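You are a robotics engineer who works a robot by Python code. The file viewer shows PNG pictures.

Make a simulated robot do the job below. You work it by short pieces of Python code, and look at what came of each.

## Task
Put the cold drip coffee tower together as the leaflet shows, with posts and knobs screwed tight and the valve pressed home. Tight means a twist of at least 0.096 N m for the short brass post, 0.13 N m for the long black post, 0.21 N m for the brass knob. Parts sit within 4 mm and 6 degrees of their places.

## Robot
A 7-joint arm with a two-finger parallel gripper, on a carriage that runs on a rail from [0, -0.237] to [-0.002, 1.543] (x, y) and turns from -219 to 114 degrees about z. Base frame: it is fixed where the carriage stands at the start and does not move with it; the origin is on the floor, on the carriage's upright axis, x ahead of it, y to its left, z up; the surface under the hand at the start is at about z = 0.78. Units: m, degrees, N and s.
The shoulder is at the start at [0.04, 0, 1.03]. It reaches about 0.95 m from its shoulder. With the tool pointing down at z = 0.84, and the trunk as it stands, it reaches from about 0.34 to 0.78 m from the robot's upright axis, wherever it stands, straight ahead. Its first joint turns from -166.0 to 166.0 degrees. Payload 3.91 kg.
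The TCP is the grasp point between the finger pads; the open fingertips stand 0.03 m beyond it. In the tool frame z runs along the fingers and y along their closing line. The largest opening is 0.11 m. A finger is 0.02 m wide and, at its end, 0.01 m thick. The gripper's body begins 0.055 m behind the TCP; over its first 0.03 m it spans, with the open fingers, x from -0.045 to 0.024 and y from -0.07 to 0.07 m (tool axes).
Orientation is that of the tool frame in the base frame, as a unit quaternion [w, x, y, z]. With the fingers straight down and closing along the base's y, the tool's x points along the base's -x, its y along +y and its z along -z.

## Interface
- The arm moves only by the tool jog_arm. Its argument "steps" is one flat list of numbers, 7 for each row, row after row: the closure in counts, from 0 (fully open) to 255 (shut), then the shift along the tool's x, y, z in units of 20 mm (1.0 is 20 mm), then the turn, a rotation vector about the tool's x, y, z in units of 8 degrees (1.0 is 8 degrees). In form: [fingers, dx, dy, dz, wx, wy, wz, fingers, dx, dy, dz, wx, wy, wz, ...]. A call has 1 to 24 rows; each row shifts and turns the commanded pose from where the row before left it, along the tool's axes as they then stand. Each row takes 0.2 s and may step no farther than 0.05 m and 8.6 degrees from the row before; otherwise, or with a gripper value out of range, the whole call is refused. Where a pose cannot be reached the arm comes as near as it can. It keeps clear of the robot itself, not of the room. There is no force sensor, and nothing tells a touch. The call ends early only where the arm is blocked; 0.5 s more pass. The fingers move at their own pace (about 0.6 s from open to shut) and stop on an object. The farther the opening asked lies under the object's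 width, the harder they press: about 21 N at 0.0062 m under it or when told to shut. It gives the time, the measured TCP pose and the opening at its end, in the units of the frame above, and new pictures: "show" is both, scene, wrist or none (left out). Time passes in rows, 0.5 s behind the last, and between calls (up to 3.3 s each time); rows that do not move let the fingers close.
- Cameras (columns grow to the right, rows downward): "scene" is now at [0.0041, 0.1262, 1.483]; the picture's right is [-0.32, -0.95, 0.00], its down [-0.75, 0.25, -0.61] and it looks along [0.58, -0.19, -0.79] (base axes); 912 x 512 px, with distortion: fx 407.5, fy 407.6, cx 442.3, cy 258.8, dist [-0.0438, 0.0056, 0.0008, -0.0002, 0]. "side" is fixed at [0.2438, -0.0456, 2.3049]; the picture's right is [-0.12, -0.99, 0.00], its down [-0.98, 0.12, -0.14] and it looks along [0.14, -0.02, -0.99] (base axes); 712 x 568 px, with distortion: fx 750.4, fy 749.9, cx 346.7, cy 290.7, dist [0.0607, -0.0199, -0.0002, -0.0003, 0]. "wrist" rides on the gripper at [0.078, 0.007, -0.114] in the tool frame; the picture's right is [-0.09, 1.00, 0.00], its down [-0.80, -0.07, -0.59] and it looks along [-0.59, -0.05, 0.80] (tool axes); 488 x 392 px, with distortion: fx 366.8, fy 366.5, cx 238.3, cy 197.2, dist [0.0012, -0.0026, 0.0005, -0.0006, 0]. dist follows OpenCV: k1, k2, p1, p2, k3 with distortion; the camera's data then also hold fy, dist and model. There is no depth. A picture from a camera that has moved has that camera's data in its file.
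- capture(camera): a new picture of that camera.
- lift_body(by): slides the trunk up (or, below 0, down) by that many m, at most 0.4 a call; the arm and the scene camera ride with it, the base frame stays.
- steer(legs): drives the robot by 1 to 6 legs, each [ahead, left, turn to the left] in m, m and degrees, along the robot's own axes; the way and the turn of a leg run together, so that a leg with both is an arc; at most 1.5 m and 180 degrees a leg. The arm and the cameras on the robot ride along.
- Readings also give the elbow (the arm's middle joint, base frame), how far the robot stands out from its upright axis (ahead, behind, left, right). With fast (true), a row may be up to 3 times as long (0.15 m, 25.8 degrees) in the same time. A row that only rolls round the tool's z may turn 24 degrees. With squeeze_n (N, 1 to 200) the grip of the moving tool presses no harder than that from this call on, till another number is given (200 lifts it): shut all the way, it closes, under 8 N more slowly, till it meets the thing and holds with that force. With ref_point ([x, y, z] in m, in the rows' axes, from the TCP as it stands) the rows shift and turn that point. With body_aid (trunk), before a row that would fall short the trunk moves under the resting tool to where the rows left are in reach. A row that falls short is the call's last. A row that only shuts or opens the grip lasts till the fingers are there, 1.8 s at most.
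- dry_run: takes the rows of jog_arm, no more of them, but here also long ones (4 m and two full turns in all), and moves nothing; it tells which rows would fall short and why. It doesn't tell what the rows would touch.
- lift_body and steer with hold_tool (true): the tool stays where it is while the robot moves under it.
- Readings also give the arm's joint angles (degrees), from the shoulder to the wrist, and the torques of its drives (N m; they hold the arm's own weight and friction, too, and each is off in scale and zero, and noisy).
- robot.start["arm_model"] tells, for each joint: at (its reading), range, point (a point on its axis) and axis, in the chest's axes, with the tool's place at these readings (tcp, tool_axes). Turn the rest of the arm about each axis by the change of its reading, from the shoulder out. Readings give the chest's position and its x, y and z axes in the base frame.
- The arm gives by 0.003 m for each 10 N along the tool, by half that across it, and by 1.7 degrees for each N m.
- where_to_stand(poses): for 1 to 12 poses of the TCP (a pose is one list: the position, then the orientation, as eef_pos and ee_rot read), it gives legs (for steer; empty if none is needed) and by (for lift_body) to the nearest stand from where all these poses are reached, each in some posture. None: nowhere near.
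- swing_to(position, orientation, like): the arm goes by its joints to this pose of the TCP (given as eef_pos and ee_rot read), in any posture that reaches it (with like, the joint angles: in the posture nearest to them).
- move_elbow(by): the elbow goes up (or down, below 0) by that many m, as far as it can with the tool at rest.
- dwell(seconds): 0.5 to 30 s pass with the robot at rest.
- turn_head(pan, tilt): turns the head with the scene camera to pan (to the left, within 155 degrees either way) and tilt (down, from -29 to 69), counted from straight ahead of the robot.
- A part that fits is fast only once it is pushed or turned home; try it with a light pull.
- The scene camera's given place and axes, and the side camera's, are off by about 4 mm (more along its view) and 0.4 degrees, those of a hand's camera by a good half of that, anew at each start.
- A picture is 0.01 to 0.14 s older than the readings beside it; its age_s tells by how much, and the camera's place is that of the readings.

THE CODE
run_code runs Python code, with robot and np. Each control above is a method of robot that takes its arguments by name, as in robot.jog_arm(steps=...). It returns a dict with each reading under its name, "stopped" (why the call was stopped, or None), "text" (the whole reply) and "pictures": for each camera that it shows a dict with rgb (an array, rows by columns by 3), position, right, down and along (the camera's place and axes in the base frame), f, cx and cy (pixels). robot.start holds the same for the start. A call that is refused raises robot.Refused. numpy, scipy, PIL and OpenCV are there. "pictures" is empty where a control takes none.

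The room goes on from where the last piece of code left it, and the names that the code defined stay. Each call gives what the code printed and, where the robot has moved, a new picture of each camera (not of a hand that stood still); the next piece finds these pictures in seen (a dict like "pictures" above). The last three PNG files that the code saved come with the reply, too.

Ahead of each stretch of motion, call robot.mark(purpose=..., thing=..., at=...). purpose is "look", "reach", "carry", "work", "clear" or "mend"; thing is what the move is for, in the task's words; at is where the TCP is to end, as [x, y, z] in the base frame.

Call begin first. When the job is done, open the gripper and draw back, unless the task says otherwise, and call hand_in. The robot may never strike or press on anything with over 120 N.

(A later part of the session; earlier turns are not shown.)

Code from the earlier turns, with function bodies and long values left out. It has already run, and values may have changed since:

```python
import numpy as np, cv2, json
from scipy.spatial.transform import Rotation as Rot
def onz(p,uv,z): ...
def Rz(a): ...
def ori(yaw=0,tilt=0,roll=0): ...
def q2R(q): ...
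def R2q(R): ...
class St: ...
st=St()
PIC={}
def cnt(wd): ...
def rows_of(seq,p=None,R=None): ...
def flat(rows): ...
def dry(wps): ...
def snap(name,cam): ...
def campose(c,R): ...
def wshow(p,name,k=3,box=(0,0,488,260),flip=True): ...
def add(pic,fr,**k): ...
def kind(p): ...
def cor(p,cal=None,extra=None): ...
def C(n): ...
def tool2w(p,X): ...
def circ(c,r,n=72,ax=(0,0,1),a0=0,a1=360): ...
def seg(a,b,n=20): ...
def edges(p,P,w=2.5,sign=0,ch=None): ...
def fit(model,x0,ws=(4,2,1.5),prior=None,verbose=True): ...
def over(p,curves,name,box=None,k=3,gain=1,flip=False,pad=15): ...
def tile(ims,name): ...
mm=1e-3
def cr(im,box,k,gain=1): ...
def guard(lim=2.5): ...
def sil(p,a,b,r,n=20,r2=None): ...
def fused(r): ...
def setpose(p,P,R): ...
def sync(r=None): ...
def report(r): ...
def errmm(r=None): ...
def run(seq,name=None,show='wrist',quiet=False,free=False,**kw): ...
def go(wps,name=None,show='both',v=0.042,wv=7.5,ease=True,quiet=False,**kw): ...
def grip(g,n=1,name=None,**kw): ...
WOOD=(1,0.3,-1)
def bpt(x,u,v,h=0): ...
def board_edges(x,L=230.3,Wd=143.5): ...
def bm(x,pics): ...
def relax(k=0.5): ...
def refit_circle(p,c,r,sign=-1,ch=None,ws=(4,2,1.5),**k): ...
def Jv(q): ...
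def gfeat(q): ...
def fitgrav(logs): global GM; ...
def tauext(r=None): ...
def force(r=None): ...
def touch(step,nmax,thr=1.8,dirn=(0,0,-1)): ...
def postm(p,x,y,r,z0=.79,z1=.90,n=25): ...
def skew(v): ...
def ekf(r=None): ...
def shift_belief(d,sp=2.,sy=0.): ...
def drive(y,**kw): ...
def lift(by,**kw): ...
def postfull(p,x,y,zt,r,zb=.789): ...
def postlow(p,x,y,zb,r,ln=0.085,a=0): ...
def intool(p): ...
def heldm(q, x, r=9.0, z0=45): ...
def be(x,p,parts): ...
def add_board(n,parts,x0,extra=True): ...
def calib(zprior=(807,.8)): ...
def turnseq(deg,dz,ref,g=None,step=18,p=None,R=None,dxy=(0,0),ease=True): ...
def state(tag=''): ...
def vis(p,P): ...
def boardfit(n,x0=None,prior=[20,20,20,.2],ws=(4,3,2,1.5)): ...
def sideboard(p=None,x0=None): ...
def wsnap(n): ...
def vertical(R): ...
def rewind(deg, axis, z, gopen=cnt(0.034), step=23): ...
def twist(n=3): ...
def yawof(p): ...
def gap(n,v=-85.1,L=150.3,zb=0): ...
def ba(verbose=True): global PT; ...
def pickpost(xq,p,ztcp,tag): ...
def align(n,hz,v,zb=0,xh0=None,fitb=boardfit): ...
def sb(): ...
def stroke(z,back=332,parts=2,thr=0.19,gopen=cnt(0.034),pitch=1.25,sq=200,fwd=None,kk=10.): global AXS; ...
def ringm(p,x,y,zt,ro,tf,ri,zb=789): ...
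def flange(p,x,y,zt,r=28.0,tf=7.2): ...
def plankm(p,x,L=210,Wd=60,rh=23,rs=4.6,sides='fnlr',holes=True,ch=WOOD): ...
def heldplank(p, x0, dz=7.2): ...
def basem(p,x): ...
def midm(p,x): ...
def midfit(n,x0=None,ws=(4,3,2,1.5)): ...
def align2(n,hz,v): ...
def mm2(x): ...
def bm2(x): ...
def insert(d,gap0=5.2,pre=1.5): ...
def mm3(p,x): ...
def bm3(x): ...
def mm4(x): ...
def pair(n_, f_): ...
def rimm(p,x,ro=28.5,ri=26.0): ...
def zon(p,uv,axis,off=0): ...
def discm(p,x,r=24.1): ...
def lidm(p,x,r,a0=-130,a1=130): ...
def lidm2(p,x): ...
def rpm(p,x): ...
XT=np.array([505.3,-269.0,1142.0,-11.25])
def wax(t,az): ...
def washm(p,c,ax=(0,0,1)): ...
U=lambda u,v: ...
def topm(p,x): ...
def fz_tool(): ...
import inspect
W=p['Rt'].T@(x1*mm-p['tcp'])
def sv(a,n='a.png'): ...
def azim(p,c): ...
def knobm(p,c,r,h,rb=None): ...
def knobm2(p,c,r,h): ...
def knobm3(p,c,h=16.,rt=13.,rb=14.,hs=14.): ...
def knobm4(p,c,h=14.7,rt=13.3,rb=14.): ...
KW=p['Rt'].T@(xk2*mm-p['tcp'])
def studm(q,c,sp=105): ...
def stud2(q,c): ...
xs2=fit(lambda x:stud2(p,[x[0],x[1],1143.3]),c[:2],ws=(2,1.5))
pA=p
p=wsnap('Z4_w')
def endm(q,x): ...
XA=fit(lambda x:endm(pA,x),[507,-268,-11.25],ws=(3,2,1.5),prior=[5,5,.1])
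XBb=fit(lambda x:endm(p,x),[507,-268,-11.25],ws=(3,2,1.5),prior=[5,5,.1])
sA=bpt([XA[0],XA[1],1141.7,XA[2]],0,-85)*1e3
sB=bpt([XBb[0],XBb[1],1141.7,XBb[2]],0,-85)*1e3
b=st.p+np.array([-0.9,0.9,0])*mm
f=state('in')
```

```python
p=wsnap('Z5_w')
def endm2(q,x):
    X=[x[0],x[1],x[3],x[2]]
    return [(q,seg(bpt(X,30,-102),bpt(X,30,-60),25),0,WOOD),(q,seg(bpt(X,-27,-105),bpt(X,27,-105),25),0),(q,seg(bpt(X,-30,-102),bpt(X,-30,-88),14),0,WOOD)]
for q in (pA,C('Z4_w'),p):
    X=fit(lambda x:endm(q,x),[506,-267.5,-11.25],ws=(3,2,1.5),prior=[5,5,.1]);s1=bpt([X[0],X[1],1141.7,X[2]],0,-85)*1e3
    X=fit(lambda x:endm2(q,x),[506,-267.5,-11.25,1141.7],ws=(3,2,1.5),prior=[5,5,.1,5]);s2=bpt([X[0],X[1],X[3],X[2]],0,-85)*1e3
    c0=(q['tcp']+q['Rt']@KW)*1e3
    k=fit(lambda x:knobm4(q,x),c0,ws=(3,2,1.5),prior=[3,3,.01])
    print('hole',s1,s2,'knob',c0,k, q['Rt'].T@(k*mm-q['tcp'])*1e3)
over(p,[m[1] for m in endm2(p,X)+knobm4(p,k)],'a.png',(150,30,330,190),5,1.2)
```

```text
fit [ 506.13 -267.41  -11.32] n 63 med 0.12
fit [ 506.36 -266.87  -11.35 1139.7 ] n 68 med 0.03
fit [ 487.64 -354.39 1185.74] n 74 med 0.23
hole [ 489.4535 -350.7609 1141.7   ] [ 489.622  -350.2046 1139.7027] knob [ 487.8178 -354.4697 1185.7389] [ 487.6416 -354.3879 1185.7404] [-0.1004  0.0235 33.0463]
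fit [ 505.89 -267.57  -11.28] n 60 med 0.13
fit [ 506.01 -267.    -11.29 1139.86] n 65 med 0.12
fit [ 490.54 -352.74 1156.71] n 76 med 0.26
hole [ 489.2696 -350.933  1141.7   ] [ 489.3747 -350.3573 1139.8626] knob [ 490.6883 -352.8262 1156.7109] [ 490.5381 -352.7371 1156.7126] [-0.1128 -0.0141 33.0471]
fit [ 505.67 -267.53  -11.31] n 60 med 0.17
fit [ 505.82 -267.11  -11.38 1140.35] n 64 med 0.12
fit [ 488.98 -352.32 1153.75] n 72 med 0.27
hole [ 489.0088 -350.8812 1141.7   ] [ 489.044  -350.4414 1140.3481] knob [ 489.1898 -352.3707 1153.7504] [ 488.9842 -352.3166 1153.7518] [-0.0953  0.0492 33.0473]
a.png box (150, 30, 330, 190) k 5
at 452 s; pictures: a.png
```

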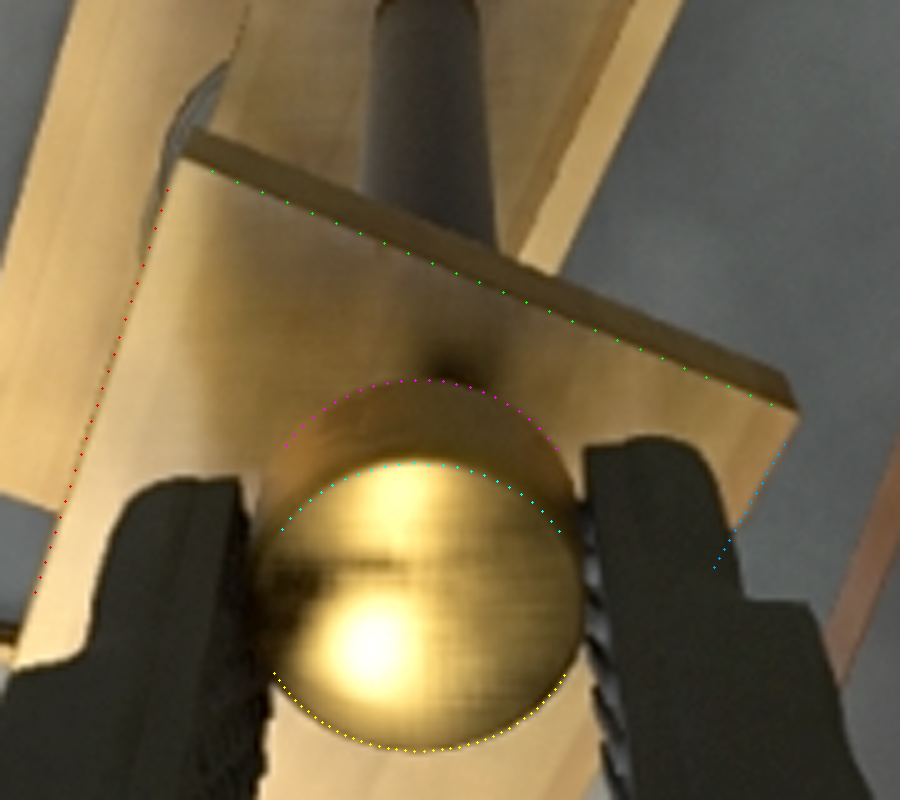

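```python
b=st.p+np.array([0.5,1.2,0])*mm
go([(st.p+np.array([0.2,0.4,2.0])*mm,),(b+[0,0,0.002],),(b+[0,0,-0.0005],)],v=0.003,quiet=True);f=state('in')
if f[2]<2.5: print(touch(1.4,6,thr=2.0))
state()
```

```text
in j7 -165.5 z 1186.4 err [-0.3 -2.1  2.9] yawerr 0.12 F [ 0.71 -2.95  7.08  0.16  0.29] t7 -0.04 w 0.0269
 j7 -165.5 z 1186.4 err [-0.3 -2.1  2.9] yawerr 0.12 F [ 0.71 -2.95  7.08  0.16  0.29] t7 -0.04 w 0.0269
at 453 s; pictures: scene, wrist, side
```

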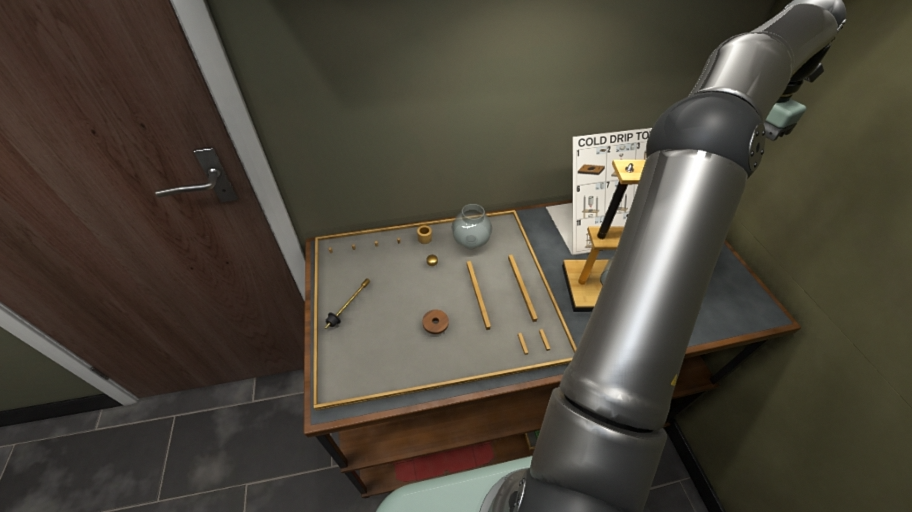

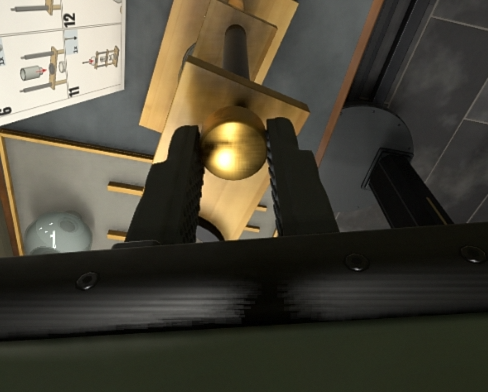

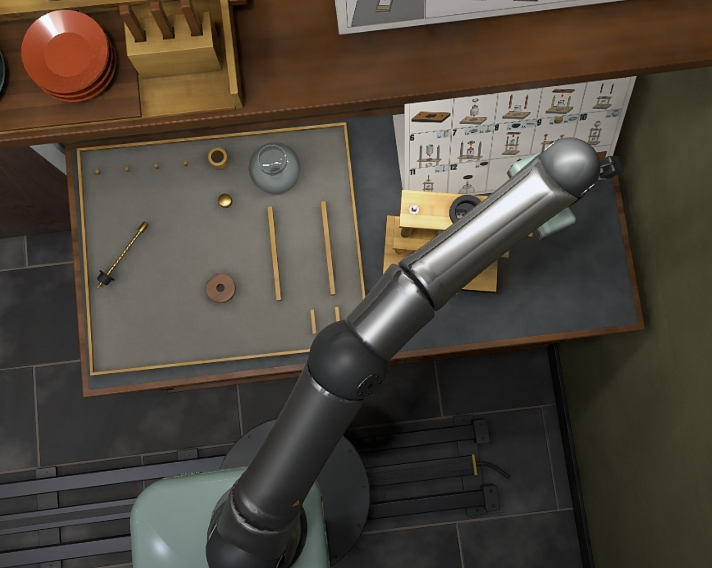

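```python
q=C('Y7_w');ax=(q['tcp']+q['Rt']@W);print(q['tcp'],ax)
print('Y7 top',zon(q,(190+403/9,100+497/9),ax[:2],0))
q=C('Y9_w');w=onz(q,(190+363/8,70+358/8),1.1427);print(w,q['tcp'])
print('Y9 top',zon(q,(190+367/8,70+440/8),w[:2],0))
p=wsnap('Z6_w')
X=fit(lambda x:endm2(p,x),[506,-267.5,-11.25,1141.7],ws=(3,2,1.5),prior=[5,5,.1,5]);s2=bpt([X[0],X[1],X[3],X[2]],0,-85)*1e3
k=fit(lambda x:knobm4(p,x),(p['tcp']+p['Rt']@KW)*1e3,ws=(3,2,1.5),prior=[3,3,.01]);print(s2,k,p['Rt'].T@(k*mm-p['tcp'])*1e3)
sc=robot.capture(camera='scene')['pictures']['scene'];sv(cr(sc,(610,150,650,185),20,1.1),'a.png')
print(list(PIC.keys()))
```

```text
[ 0.5223 -0.1863  1.1709] [ 0.5226 -0.1865  1.1431]
Y7 top 2127.6222554141195
[ 0.5225 -0.1861  1.1427] [ 0.5216 -0.1862  1.2002]
Y9 top 2342.7596203615203
fit [ 505.96 -267.23  -11.35 1140.43] n 64 med 0.13
fit [ 489.2  -352.25 1153.73] n 70 med 0.29
[ 489.2256 -350.5632 1140.4289] [ 489.2031 -352.2495 1153.7306] [-0.1248  0.022  33.0469]
['L1_s', 'L1_w', 'H2', 'L2_s', 'L2_w', 'B1_s', 'B1_w', 'S1', 'W0', 'Sd', 'Sc', 'C1_s', 'C1_w', 'C2_s', 'C2_w', 'C3_s', 'C3_w', 'C4_w', 'C5_s', 'C5_w', 'C6_s', 'C6_w', 'C7_w', 'F1_s', 'F1_w', 'F2_w', 'F3_w', 'F4_s', 'F4_w', 'F5_w', 'F6_w', 'G0_w', 'P1_s', 'P1_w', 'P2_w', 'P3_w', 'P4_s', 'P4_w', 'P5_w', 'P60_w', 'P61_w', 'P70_w', 'P71_w', 'P8_w', 'P9_w', 'P10_w', 'P11_w', 'Q1_w', 'Q2_w', 'Q4_w', 'Q5_w', 'Q6_w', 'Q7_w', 'R1_w', 'R2_w', 'R3_w', 'R4_w', 'R5_w', 'R6_w', 'R7_w', 'K1_w', 'K2_w', 'K4_w', 'K5_w', 'M1_w', 'M2_w', 'M4_w', 'Y1_w', 'Y2_w', 'Y3_w', 'Y4_w', 'Y5_w', 'T1_w', 'T2_w', 'T3_w', 'T4_w', 'T5_w', 'U1_w', 'U2_w', 'U3_w', 'U4_w', 'U5_w', 'V1_w', 'V2_w', 'V3_w', 'V5_w', 'V6_w', 'V7_w', 'W1_w', 'W2_w', 'W3_w', 'W4_w', 'W5_w', 'X1_w', 'X2_w', 'X3_w', 'X4_w', 'X5_w', 'Y0_w', 'Y6_w', 'Y7_w', 'Y8_s', 'Y8_d',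 'Y9_w', 'Z0_w', 'Z1_w', 'Z2_w', 'Z3_w', 'Z4_w', 'Z5_w', 'Z6_w']
at 453 s; pictures: a.png
```

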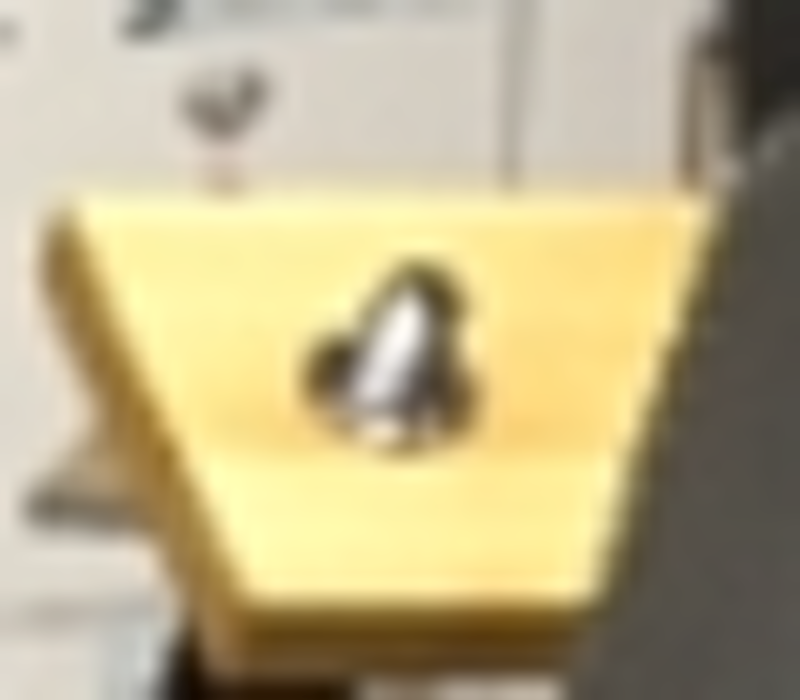

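```python
q=C('Y7_w');ax=(q['tcp']+q['Rt']@W)*1e3
print('Y7 top',zon(q,(190+403/9,100+497/9),ax[:2],0))
q=C('Y9_w');w=onz(q,(190+363/8,70+358/8),1.1427)*1e3
print('Y9 top',zon(q,(190+367/8,70+440/8),w[:2],0))
# history of j7, z for earlier screwing
for i,l in enumerate(st.log):
    ja=l.get('joint angles')
    if ja is None: continue
    if abs(ja[6])>150 or 255<l['time']<275 if 'time' in l else False:
        P,Rm=fused(l);print(i,round(l.get('time',0),1),ja[6],(P*1e3).round(1),((P-l['cmd'][0])*1e3).round(1),l['width'],force(l)[:3].round(1))
print(st.log[-1].keys())
```

```text
Y7 top 1154.2041859757985
Y9 top 1154.4696831032106
dict_keys(['stopped', 'text', 't', 'eef_pos', 'ee_rot', 'width', 'joint angles', 'joint torques', 'elbow', "joints allow a turn about the tool's z of", 'trunk travel left (down, up)', 'robot x, y, heading', 'stands out', 'chest position', 'chest axes', 'head pan, tilt', 'cmd'])
at 453 s; pictures: none, as the robot has not moved
```

```python
for i,l in enumerate(st.log):
    ja=l.get('joint angles')
    if ja is None: continue
    if abs(ja[6])>140 and l['t']<340:
        P,Rm=fused(l);print(i,round(l['t'],1),ja[6],(P*1e3).round(1),((P-l['cmd'][0])*1e3).round(1),l['width'],force(l)[:3].round(1))
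```

```text
24 52.6 -151.2 [ 488.2 -353.3  976.1] [ 1.6  0.1 -3.5] 0.0177 [ 0.   0.  -1.3]
25 53.1 -151.2 [ 488.6 -354.3  962.3] [ 2.  -0.9 -2.7] 0.0177 [-0.4  0.6  0.2]
26 54.0 -151.1 [ 488.7 -355.5  955.4] [-1.   0.8 -1.5] 0.0177 [-0.   0.7 -1.2]
27 54.5 -151.1 [ 489.4 -355.9  954.6] [-0.3  0.4 -0.3] 0.0177 [-0.2 -0.3 -0.8]
28 55.1 -151.1 [ 489.6 -355.8  952.1] [-0.1  0.5 -0.8] 0.0177 [-0.3  0.5 -1. ]
29 55.5 -151.1 [ 489.4 -354.9  950.8] [-0.3  1.4 -0.1] 0.0178 [-1.4  2.1  1. ]
30 55.9 -151.1 [ 489.4 -354.8  950.9] [-0.3  1.5  2. ] 0.0175 [-0.7  0.7  3.3]
34 62.1 146.6 [ 491.3 -354.7  949.7] [-0.3  0.7  2.4] 0.0174 [-2.9  1.6  4.3]
35 66.2 -165.6 [ 489.  -351.4  947.2] [-0.1  1.7 -0.3] 0.0337 [ 0.2 -0.4 -0.3]
36 67.6 -165.2 [ 488.6 -351.2  947. ] [-0.   1.9 -0.5] 0.0178 [ 0.2 -0.1 -0.4]
38 71.9 144.9 [ 487.3 -351.9  946.6] [-1.3  1.2  0.3] 0.0177 [ 0.5  0.2 -0. ]
39 76.0 -165.8 [ 488.  -351.7  944.8] [-0.6  0.9 -1.7] 0.0336 [ 0.8 -1.6 -0.4]
40 76.9 -165.5 [ 488.4 -351.7  945.5] [-0.2  0.9 -1. ] 0.0179 [-1.4  0.9  0.2]
42 81.2 145.1 [ 487.9 -352.1  944.1] [-0.7  0.5 -1.2] 0.0176 [ 0.5 -2.4 -0.2]
43 86.3 -166.8 [ 488.4 -352.8  943.9] [-0.6  0.7 -1.6] 0.0338 [ 0.  -0.8 -0.1]
44 87.2 -166.5 [ 488.5 -352.3  943.7] [-0.5  1.2 -1.8] 0.0177 [0.1 0.3 0.5]
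46 91.8 144.8 [ 488.4 -353.5  943.7] [-0.6  0.  -0.6] 0.0176 [-0.3  0.5 -0.6]
47 95.8 -167.1 [ 488.7 -351.1  943.2] [-0.3  2.4 -1.3] 0.0333 [ 0.5  0.6 -0.1]
48 96.8 -166.9 [ 488.  -351.5  942.7] [-1.   2.  -1.8] 0.0178 [-0.4 -0.3 -0.5]
51 104.0 144.8 [ 487.2 -351.6  941.2] [-1.8  1.9 -2.1] 0.0177 [ 0.3 -2.1  1.7]
52 105.4 145.1 [ 487.1 -352.3  941.5] [-1.9  1.2 -1.8] 0.0174 [-2.1  1.1  2.3]
53 106.9 164.4 [ 488.6 -352.1  940.9] [-0.4  1.4 -2.4] 0.018 [ 0.1  0.5 -0.7]
62 129.9 -163.2 [ 521.6 -184.5  964.6] [-0.6  1.3 -0.4] 0.0175 [ 0.5 -0.6 -0.9]
63 131.2 -163.1 [ 521.6 -186.   950.9] [ 0.2 -1.   1.5] 0.0175 [1.2 0.1 1.9]
65 135.9 146.3 [ 521.3 -185.   950.6] [-0.1 -0.   2.4] 0.0175 [ 1.4 -3.3  3.1]
66 140.0 -164.5 [ 520.7 -185.9  948.7] [-1.2 -0.2  0.2] 0.0346 [ 0.3 -1.5 -0.2]
67 140.5 -164.4 [ 521.2 -185.4  948.1] [-0.7  0.3 -0.4] 0.0174 [ 0.4 -0.1  0.7]
69 144.8 145.8 [ 521.3 -185.   947. ] [-0.5  0.7 -0.4] 0.0174 [ 0.3 -0.   1.6]
70 148.9 -163.9 [ 521.9 -186.4  947. ] [-0.3 -0.3 -0.3] 0.0345 [-0.2  0.3  0.3]
71 149.4 -163.9 [ 522.1 -186.2  947.4] [ 0.  -0.1  0.1] 0.0173 [ 1.2 -0.3 -0.3]
73 153.7 146.5 [ 521.9 -186.4  946.4] [-0.2 -0.3  0.3] 0.0173 [-0.3 -0.5  2.5]
74 157.7 -164.3 [ 521.2 -186.2  946. ] [-1.  -0.  -0.1] 0.0346 [-1.5  1.  -0.2]
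75 158.2 -164.4 [ 521.6 -186.1  945.6] [-0.6  0.1 -0.5] 0.0177 [0.8 0.4 0.2]
77 162.6 146.0 [ 521.2 -184.7  944.7] [-1.   1.4 -0.2] 0.0177 [ 0.1  0.1 -0.7]
78 166.6 -164.7 [ 521.8 -185.6  945.1] [-0.3  0.5  0.2] 0.0347 [-0.2 -0.7  0.3]
79 167.2 -164.6 [ 522.  -185.5  945.1] [-0.2  0.7  0.2] 0.0175 [0.1 0.1 0. ]
82 172.5 145.7 [ 521.8 -185.5  943.5] [-0.3  0.6 -0.3] 0.0177 [-0.4  0.4  1.6]
83 174.5 166.9 [ 521.7 -185.3  943.1] [-0.4  0.8 -0.6] 0.0179 [ 0.5 -1.  -0.4]
84 176.6 167.5 [ 521.9 -185.3  943.1] [-0.2  0.8 -0.6] 0.0405 [ 0.1 -0.1 -0.3]
104 211.8 -163.4 [ 521.9 -185.6 1145. ] [-0.5  0.2 -0. ] 0.0176 [ 0.7 -0.3 -1.3]
105 213.2 -163.3 [ 519.9 -183.  1131. ] [-1.6  0.2  0.9] 0.0176 [ 0.8 -1.7 -0.7]
106 213.7 -163.4 [ 520.6 -183.6 1128.2] [-1.  -0.4  1.6] 0.0175 [ 1.8 -2.7  1.7]
108 218.4 143.5 [ 520.4 -184.8 1126.8] [-0.9 -1.4  1.4] 0.0175 [-0.2 -3.4  0.2]
109 222.5 -163.7 [ 520.4 -185.9 1125.6] [-1.6 -0.2  0.1] 0.0343 [-0.9  0.2  1.1]
110 223.1 -163.6 [ 521.  -184.5 1127. ] [-1.   1.2  1.5] 0.0175 [-0.   0.6  0.7]
112 227.5 143.6 [ 521.9 -185.4 1125.2] [-0.1  0.3  0.9] 0.0176 [-0.4 -0.5  1.8]
113 231.6 -164.3 [ 522.  -186.4 1124.6] [-0.3 -0.5  0.3] 0.0347 [-0.2  0.2 -0.1]
114 232.1 -164.3 [ 522.1 -186.3 1125. ] [-0.2 -0.4  0.7] 0.0173 [-0.2  0.   0.9]
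116 236.5 143.4 [ 521.3 -185.5 1124. ] [-1.   0.4  0.8] 0.0173 [ 0.8 -1.4 -0.5]
117 240.6 -164.2 [ 522.6 -186.  1123.5] [ 0.3 -0.2  0.4] 0.0343 [ 0.4 -0.1  0.6]
118 241.1 -164.2 [ 522.3 -185.7 1123.3] [-0.1  0.1  0.2] 0.0175 [-0.5  0.6  0.6]
120 245.4 143.4 [ 522.2 -186.  1122.6] [-0.2 -0.2  0.6] 0.0175 [ 0.4 -0.1 -0.5]
121 249.5 -163.7 [ 521.9 -185.8 1122.6] [-0.4 -0.1  0.7] 0.0346 [ 0.7 -0.3  0.3]
122 250.0 -163.7 [ 522.1 -185.6 1122.6] [-0.2  0.1  0.7] 0.0176 [-0.2  0.7  0.3]
131 273.3 -169.5 [ 487.7 -352.5 1167.3] [0.3 0.2 1.2] 0.0174 [-0.6  0.3 -0.2]
132 273.9 -169.6 [ 488.8 -353.5 1157.7] [-0.4 -0.5  0.7] 0.0174 [-0.  -0.3 -0.6]
133 275.6 -170.6 [ 487.9 -350.3 1131.7] [ 0.2 -0.2  1.3] 0.0174 [-1.6  0.7 -0.6]
134 276.2 -170.6 [ 488.1 -350.5 1128.1] [ 0.3 -0.4  1.1] 0.0174 [-0.3 -0.4 -0.2]
135 276.5 -170.6 [ 488.  -350.2 1128.1] [ 0.3 -0.1  2.7] 0.0175 [-0.3 -0.3  2.7]
137 281.2 145.1 [ 487.6 -350.5 1127.2] [ 0.5 -0.1  3. ] 0.0175 [-0.3 -3.3  3.6]
138 285.3 -169.2 [ 489.  -352.1 1124.5] [0.8 0.3 0. ] 0.0341 [ 0.4 -1.6  0. ]
139 285.8 -169.3 [ 488.6 -352.4 1124.6] [ 0.4 -0.   0.1] 0.0174 [-1.5 -0.3  0.3]
141 290.6 145.2 [ 488.7 -352.  1124.6] [0.5 0.4 1.3] 0.0174 [-1.2 -0.7  0.4]
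142 294.8 -169.8 [ 488.9 -352.1 1124.2] [0.8 0.3 0.9] 0.0346 [-0.2 -0.6  0.3]
143 295.3 -169.9 [ 488.8 -352.4 1124.7] [ 0.7 -0.   1.4] 0.0177 [-0.6 -0.4 -0.1]
145 299.6 145.2 [ 488.5 -351.8 1123.1] [0.4 0.6 1. ] 0.0176 [ 0.2 -1.4  0.3]
146 303.8 -169.8 [ 489.2 -351.4 1123.1] [1.2 1.  1. ] 0.0344 [ 1.  -0.6  0.5]
147 304.4 -169.8 [ 488.6 -351.9 1123. ] [0.6 0.5 0.9] 0.0174 [-1.1  0.3  0.3]
149 308.7 145.2 [ 490.2 -352.2 1121.4] [2.2 0.2 0.4] 0.0174 [-0.8 -0.3  2.6]
150 312.8 -170.4 [ 489.5 -352.9 1121.3] [ 1.5 -0.4  0.4] 0.0346 [-0.9 -0.3  0.7]
151 313.4 -170.4 [ 489.3 -353.  1121.1] [ 1.4 -0.4  0.2] 0.0174 [-1.7  0.2  0.6]
154 319.2 144.6 [ 488.6 -353.2 1120.2] [ 0.7 -0.7  0.5] 0.0177 [-0.2 -1.9  0.5]
155 321.3 165.6 [ 488.3 -352.5 1119.2] [ 0.3  0.  -0.5] 0.0177 [-0.7 -0.3 -0.2]
156 322.9 165.8 [ 488.3 -351.4 1119.4] [ 0.3  1.2 -0.4] 0.0405 [-0.4 -0.  -0.7]
at 453 s; pictures: none, as the robot has not moved
```

```python
robot.mark(purpose='work',thing='brass knob',at=[0.489,-0.352,1.176])
run(turnseq(150,0.6*mm,[0,0,0],step=20),quiet=True);f=state('t')
p=wsnap('Z7_w');print(p['tcp'],st.p)
```

```text
t j7 -22.5 z 1184.2 err [ 0.2 -0.8  0.1] yawerr 0.37 F [ 2.44 -6.49 -0.04  0.19  0.15] t7 -0.09 w 0.0269
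[ 0.4892 -0.3512  1.1841] [ 0.4888 -0.3501  1.1841]
at 455 s; pictures: scene, wrist, side
```

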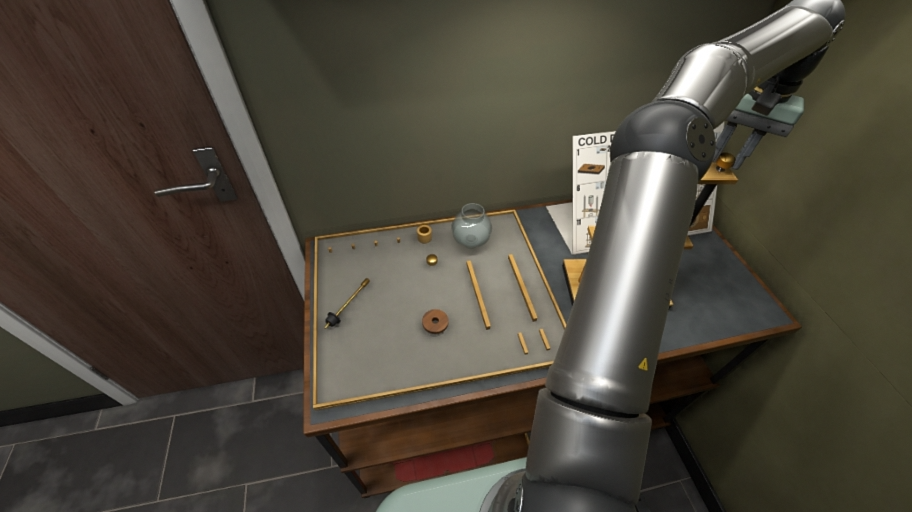

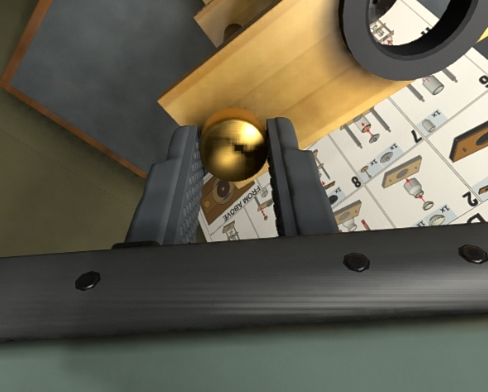

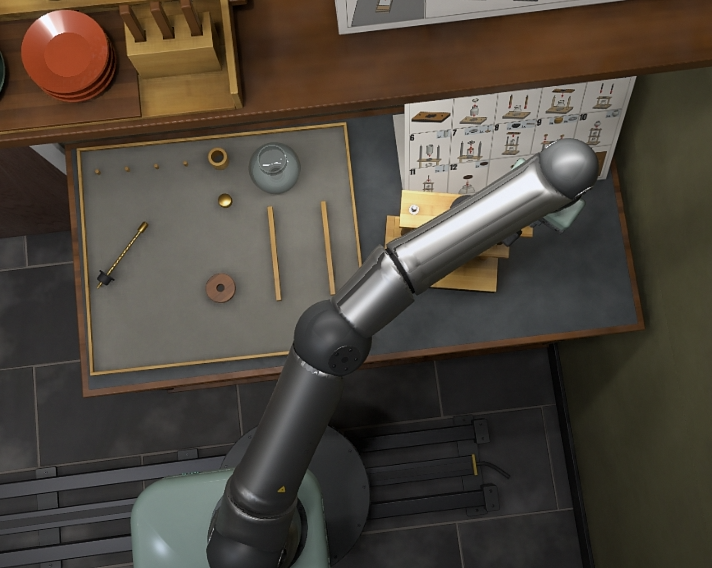

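```python
go([(st.p+np.array([0.5,-1.6,-1.5])*mm,)],v=0.002,quiet=True);f=state('t')
if f[2]<2.: print(touch(1.3,5,thr=2.0))
state();print(st.p, sb())
```

```text
t j7 -22.6 z 1183.4 err [0.  0.2 0.8] yawerr 0.05 F [ 0.46 -0.5   0.24 -0.23  0.02] t7 0.03 w 0.0269
  z cmd 1181.3 err [-0.3 -0.4  1.9] F [ 1.65 -3.98  1.88  0.23  0.15  0.06]
  z cmd 1180.0 err [-0.8 -0.8  3. ] F [ 1.53 -4.67  4.73  0.3   0.14 -0.04]
True
 j7 -22.7 z 1183.0 err [-0.8 -0.8  3. ] yawerr -0.05 F [ 1.53 -4.67  4.73  0.3   0.14] t7 0.04 w 0.0269
[ 0.4893 -0.3517  1.18  ] [ 506.03 -269.22  -11.11]
at 457 s; pictures: scene, wrist, side
```

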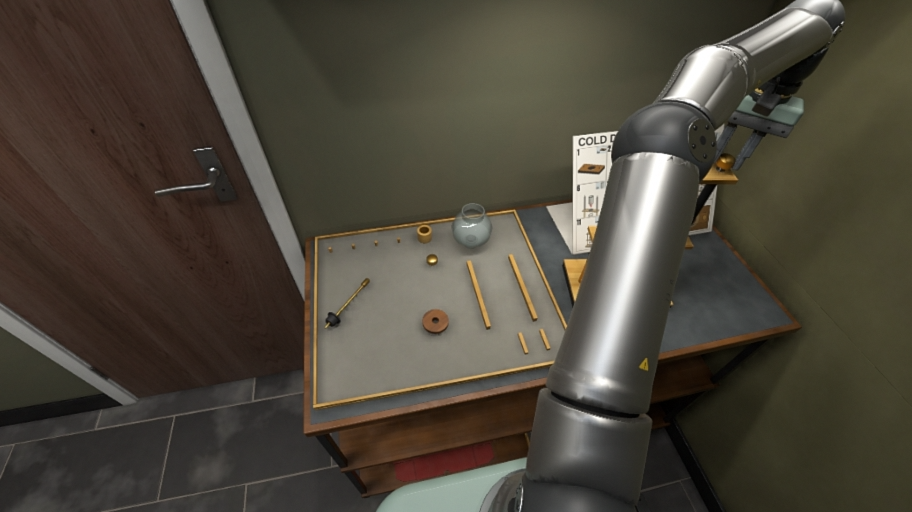

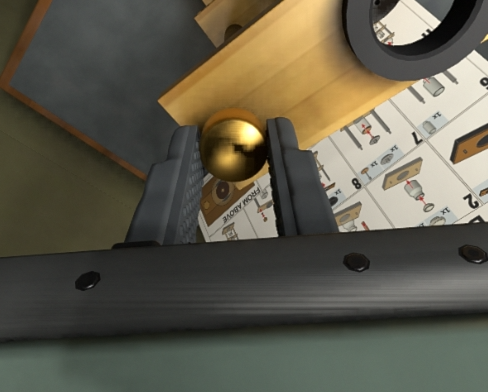

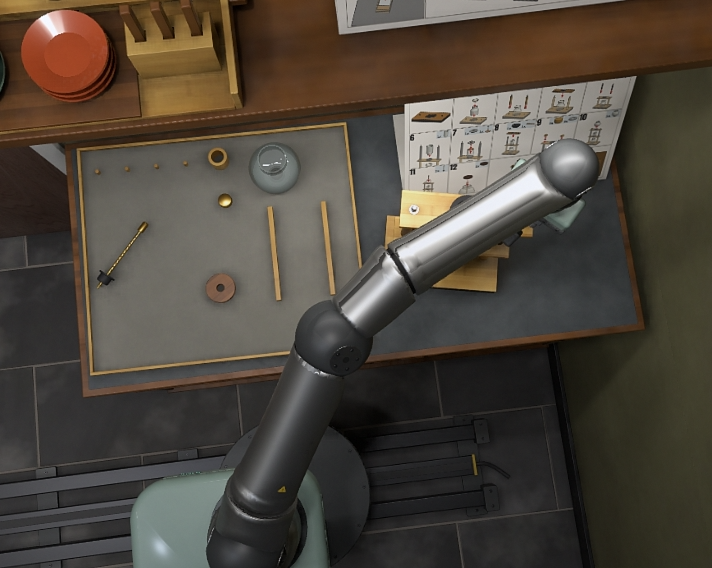

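```python
run(turnseq(186,0.7*mm,[0,0,0],step=21,dxy=(0.0,-0.7*mm)),quiet=True);f=state('t')
p=wsnap('Z8_w');print(p['tcp'],st.p)
k=fit(lambda x:knobm4(p,x),(p['tcp']+p['Rt']@KW)*1e3,ws=(3,2,1.5),prior=[3,3,.01]);print(p['Rt'].T@(k*mm-p['tcp'])*1e3)
sc=robot.capture(camera='scene')['pictures']['scene'];sv(cr(sc,(695,140,755,190),14,1.1),'a.png')
```

```text
t j7 157.8 z 1182.1 err [-1.5  0.4  1.4] yawerr -0.37 F [-4.13  1.55  2.42  0.1   0.14] t7 -0.02 w 0.0269
[ 0.4886 -0.3522  1.1824] [ 0.4893 -0.3524  1.1807]
fit [ 487.81 -352.08 1149.35] n 65 med 0.38
[-0.405   0.5941 33.0505]
at 459 s; pictures: scene, wrist, side, a.png
```

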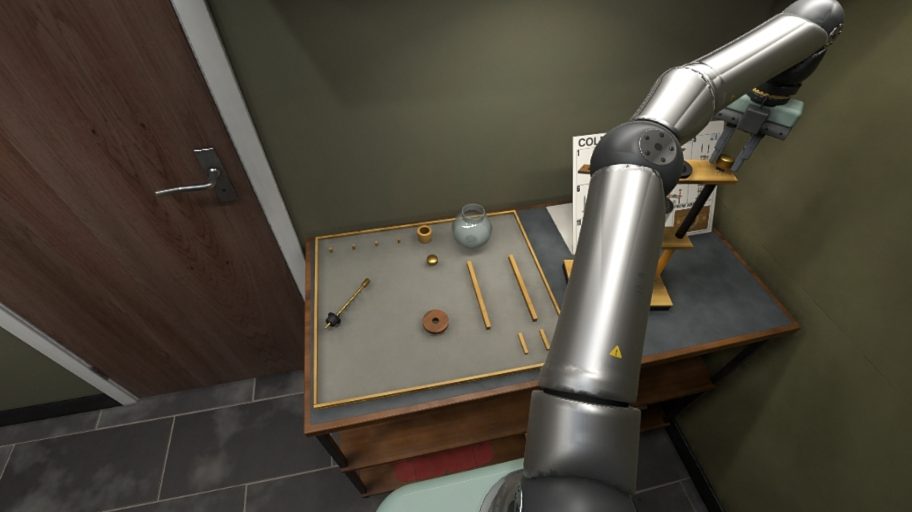

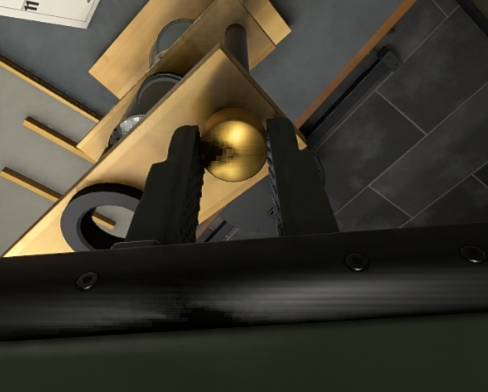

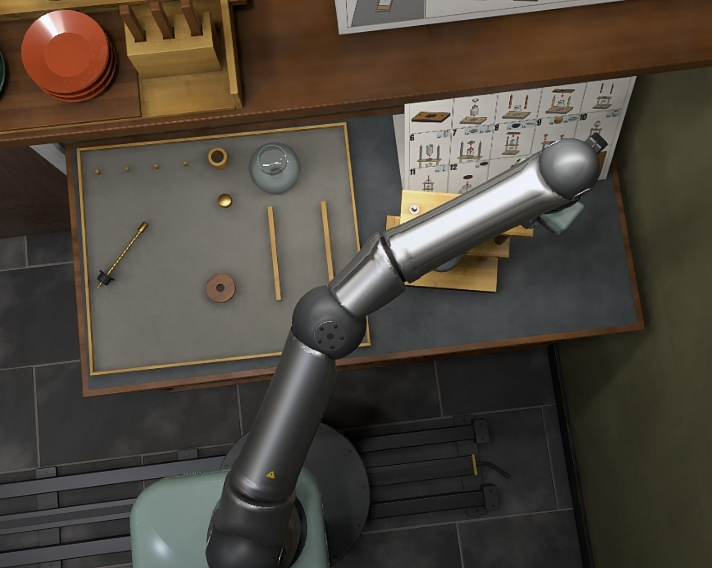

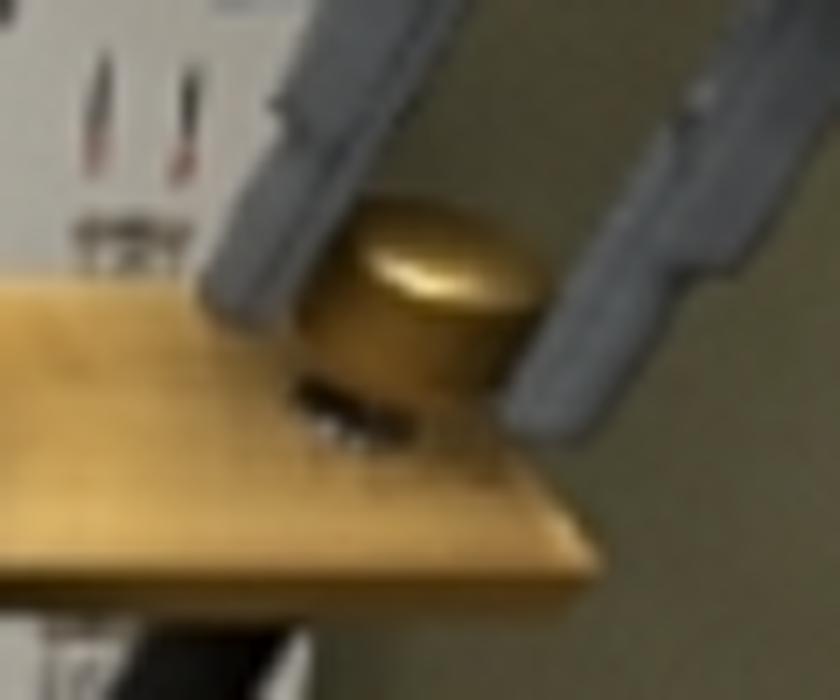

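```python
AXS=np.array([0.4886,-0.3525])
GK=cnt(0.042)
z=1.1805
for i in range(3):
    ok=stroke(z,back=330,parts=2,thr=0.2,gopen=GK,sq=16);z-=0.00115
    print('AXS',AXS*1e3,ok)
    if ok: break
p=wsnap('Z9_w')
k=fit(lambda x:knobm4(p,x),(p['tcp']+p['Rt']@np.array([0,0,.0315]))*1e3,ws=(3,2,1.5),prior=[.3,.3,3]);print(p['Rt'].T@(k*mm-p['tcp'])*1e3)
sc=robot.capture(camera='scene')['pictures']['scene'];sv(cr(sc,(695,140,755,190),14,1.1),'a.png')
```

```text
shut j7 -159.7 z 1181.6 err [ 0.9 -1.3  1.1] yawerr 0.03 F [0.17 0.02 0.32 0.04 0.02] t7 -0.1 w 0.027
 j7 -2.4 z 1180.9 err [-0.6  0.5  0.9] yawerr 0.25 F [-1.87  2.47 -0.85 -0.07  0.12] t7 -0.05 w 0.027
 j7 157.7 z 1180.2 err [0.8 0.  0.8] yawerr -0.09 F [ 1.15 -0.46 -0.3   0.15  0.3 ] t7 0.03 w 0.027
AXS [ 488.4128 -352.2533] False
shut j7 -160.9 z 1179.5 err [ 0.2 -0.2  0.2] yawerr -0.21 F [-0.65 -0.3   0.14 -0.12 -0.03] t7 -0.04 w 0.0276
 j7 -2.7 z 1179.0 err [0.5 0.4 0.2] yawerr -0.05 F [-0.63  1.7  -0.66  0.12  0.09] t7 -0.03 w 0.0276
 j7 157.6 z 1178.2 err [ 0.4 -0.2 -0. ] yawerr 0.03 F [-0.04  0.24 -0.39 -0.05 -0.12] t7 -0.02 w 0.0276
AXS [ 488.3496 -352.0833] False
shut j7 -160.2 z 1178.1 err [ 0.5 -0.5 -0.1] yawerr -0.05 F [ 0.19 -0.45  0.01  0.2   0.12] t7 -0.04 w 0.0273
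 j7 -2.8 z 1177.5 err [ 1.5 -0.8 -0.1] yawerr -0.04 F [-0.96 -0.05 -0.3   0.2  -0.02] t7 -0.08 w 0.0269
 j7 157.2 z 1177.5 err [ 0.7 -1.3  0.5] yawerr -0.05 F [ 0.72 -0.88 -0.11  0.24  0.06] t7 0.07 w 0.0269
AXS [ 488.2534 -352.0884] False
fit [ 488.72 -353.16 1144.92] n 56 med 0.47
[-0.3812  0.8999 32.8592]
at 487 s; pictures: scene, wrist, side, a.png
```

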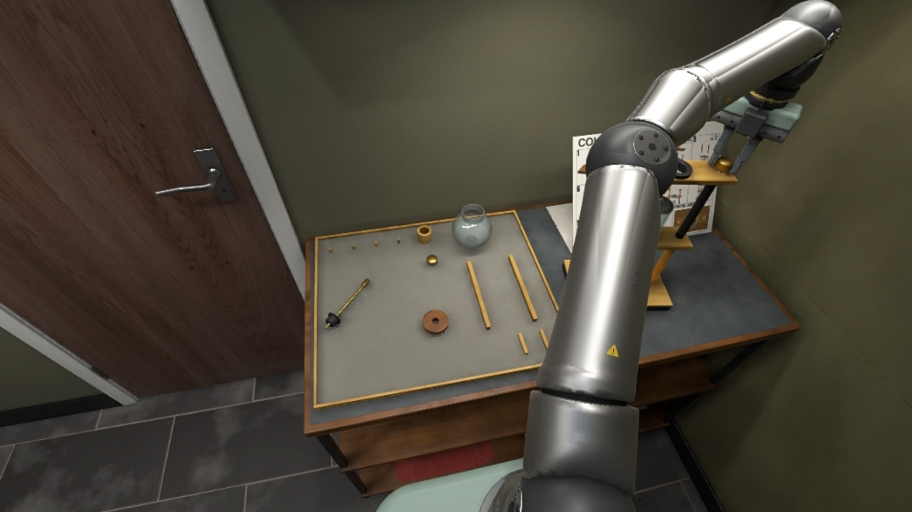

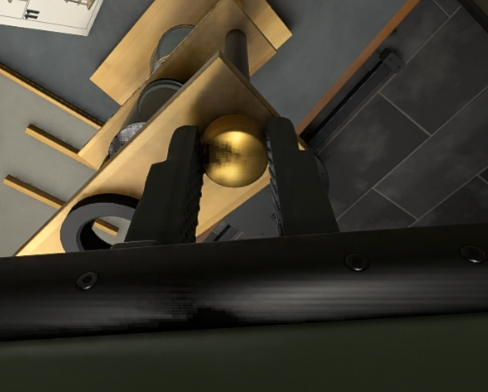

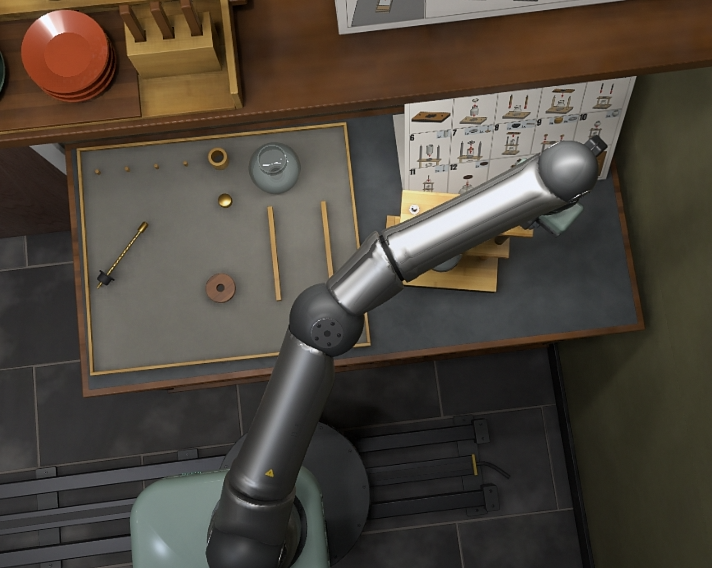

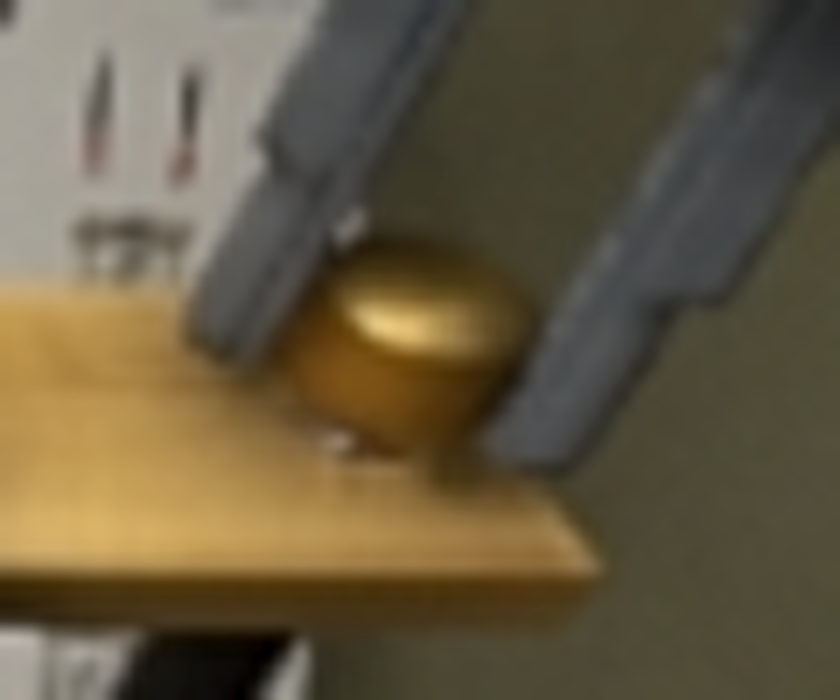

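```python
def knobm5(p,c,h=14.7,rt=13.3,rb=14.):
    a=azim(p,c);c=np.array(c,float)
    return [(p,circ((c+[0,0,h])*mm,rt*mm,40,a0=a+115,a1=a+245),0),(p,circ((c+[0,0,h])*mm,rt*mm,24,a0=a-55,a1=a+55),0)]
for nm in ('Z7_w','Z8_w','Z9_w'):
    q=C(nm)
    for zz in (30,33):
        k=fit(lambda x:knobm5(q,x),(q['tcp']+q['Rt']@np.array([-.001,0,zz*mm]))*1e3,ws=(5,3,1.5),prior=[3,3,.01],verbose=False);print(nm,q['Rt'].T@(k*mm-q['tcp'])*1e3,k)
over(q,[m[1] for m in knobm4(q,k)],'a.png',(180,90,290,210),7,1.8)
```

```text
Z7_w [ 1.298  0.03  29.98 ] [ 488.3479 -350.5846 1154.138 ]
Z7_w [-0.7515 -0.2269 32.9981] [ 489.6738 -352.2039 1151.1388]
Z8_w [ 1.0855  0.0086 29.9857] [ 489.2455 -352.833  1152.405 ]
Z8_w [-1.0152 -0.23   33.0004] [ 488.0253 -351.0811 1149.4049]
Z9_w [-3.013  -0.08   31.3498] [ 487.7237 -350.5295 1146.4208]
Z9_w [-2.1019 -2.3934 33.0011] [ 490.0712 -349.6975 1144.7759]
a.png box (180, 90, 290, 210) k 7
at 487 s; pictures: a.png
```

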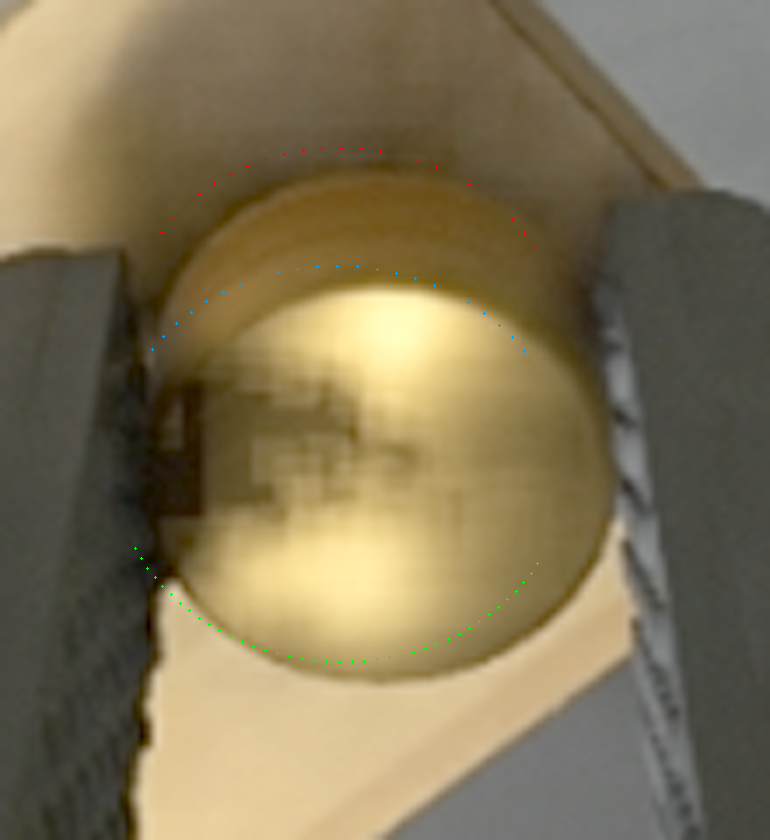

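```python
def endm3(q,x):
    X=[x[0],x[1],x[3],x[2]]
    return [(q,seg(bpt(X,30,-102),bpt(X,30,-20),30),0,WOOD),(q,seg(bpt(X,5,-105),bpt(X,27,-105),15),0)]
for nm,x0 in (('Z8_w',[-1,0,33]),('Z9_w',[-3,0,31.3])):
    q=C(nm)
    X=fit(lambda x:endm3(q,np.r_[x,1140.4]),[506,-267.5,-11.3],ws=(3,2,1.5),prior=[5,5,.1]);s2=bpt([X[0],X[1],1140.4,X[2]],0,-85)*1e3
    k=fit(lambda x:knobm5(q,x),(q['tcp']+q['Rt']@np.array(x0)*mm)*1e3,ws=(2,1.5),prior=[3,3,.01],verbose=False)
    d=k-q['position']*1e3;u=d[:2]/np.linalg.norm(d[:2]);t=((s2[:2]+[.5,-.6]-k[:2])@u)/np.linalg.norm(d[:2]);print(nm,'hole',s2,'knob',k,'on axis',k+d*t,q['tcp'])
over(q,[m[1] for m in endm3(q,np.r_[X,1140.4])+knobm5(q,k)],'a.png',(80,30,330,230),4,1.8)
```

```text
fit [ 506.19 -267.74  -12.08] n 48 med 0.02
Z8_w hole [ 488.4048 -350.8601 1140.4   ] knob [ 488.0252 -351.0753 1149.4048] on axis [ 488.4943 -351.7469 1150.9685] [ 0.4886 -0.3522  1.1824]
fit [ 505.33 -266.97  -11.68] n 48 med 0.02
Z9_w hole [ 488.1309 -350.2064 1140.4   ] knob [ 487.7449 -350.5519 1146.4703] on axis [ 488.1523 -351.1387 1147.8146] [ 0.4895 -0.3528  1.1778]
a.png box (80, 30, 330, 230) k 4
at 487 s; pictures: a.png
```

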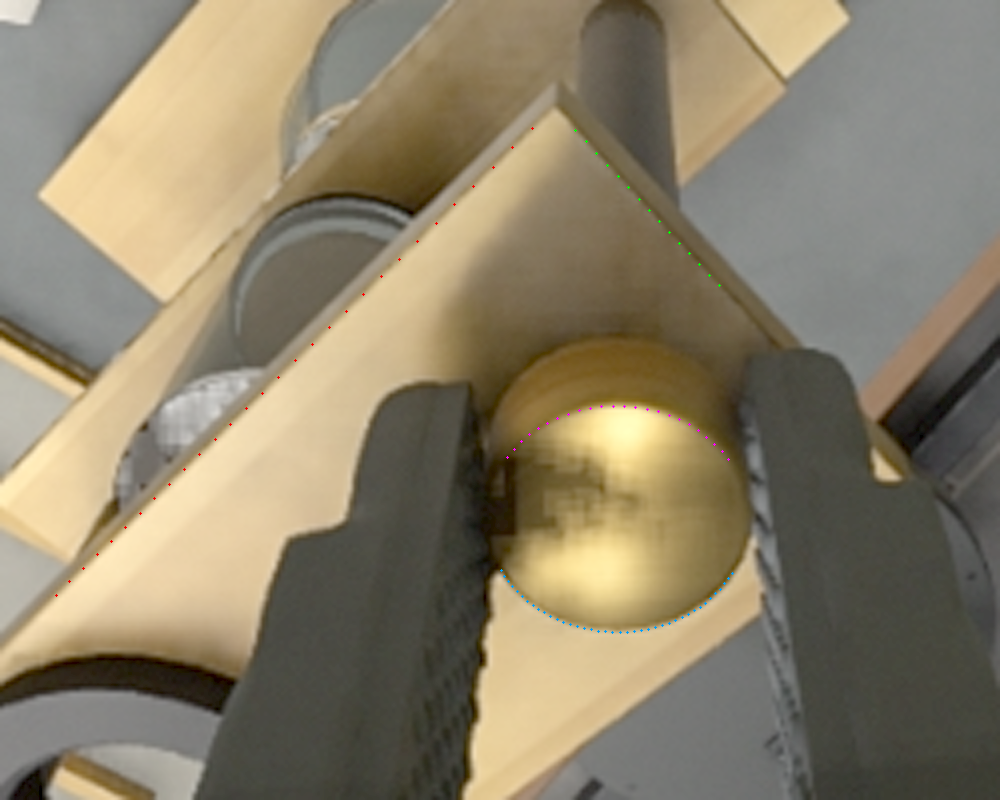

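```python
AXS=AXS+np.array([-0.7,0.9])*mm
print(z)
for i in range(2):
    ok=stroke(z,back=330,parts=2,thr=0.17,gopen=GK,sq=16);z-=0.00115
    print('AXS',AXS*1e3,ok)
    if ok: break
p=wsnap('Z10_w');print(p['tcp'])
sc=robot.capture(camera='scene')['pictures']['scene'];sv(cr(sc,(695,140,755,190),14,1.1),'a.png')
```

```text
1.1770500000000002
shut j7 -160.6 z 1176.8 err [ 0.8 -0.9 -0.2] yawerr -0.03 F [-0.22 -0.11  0.66  0.01 -0.06] t7 -0.12 w 0.0269
 j7 -2.9 z 1176.5 err [ 0.2 -1.5  0. ] yawerr 0.29 F [-0.26 -2.01  0.42 -0.25 -0.19] t7 -0.11 w 0.0269
 j7 157.1 z 1177.0 err [ 0.9 -0.8  1.1] yawerr -0.12 F [-0.33  0.    0.66 -0.15 -0.  ] t7 -0.01 w 0.0269
AXS [ 487.5271 -351.3897] False
shut j7 -160.7 z 1176.0 err [ 1.4 -1.5  0.1] yawerr -0.18 F [ 0.49 -0.1   0.58  0.06  0.09] t7 0.03 w 0.0274
 j7 -3.5 z 1175.3 err [ 0.7 -1.   0. ] yawerr -0.19 F [ 0.26  0.41  2.13 -0.15  0.07] t7 -0.23 w 0.0272
twist 0.13907198584372443 [0.23 0.09 0.11]
 j7 156.9 z 1174.6 err [ 0.2 -1.6 -0.2] yawerr -0.3 F [ 0.05 -0.24  0.01 -0.02  0.05] t7 -0.23 w 0.0277
twist 0.13573841631298325 [0.23 0.13 0.06]
AXS [ 487.5532 -351.3484] False
[ 0.489  -0.3529  1.1747]
at 508 s; pictures: scene, wrist, side, a.png
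```

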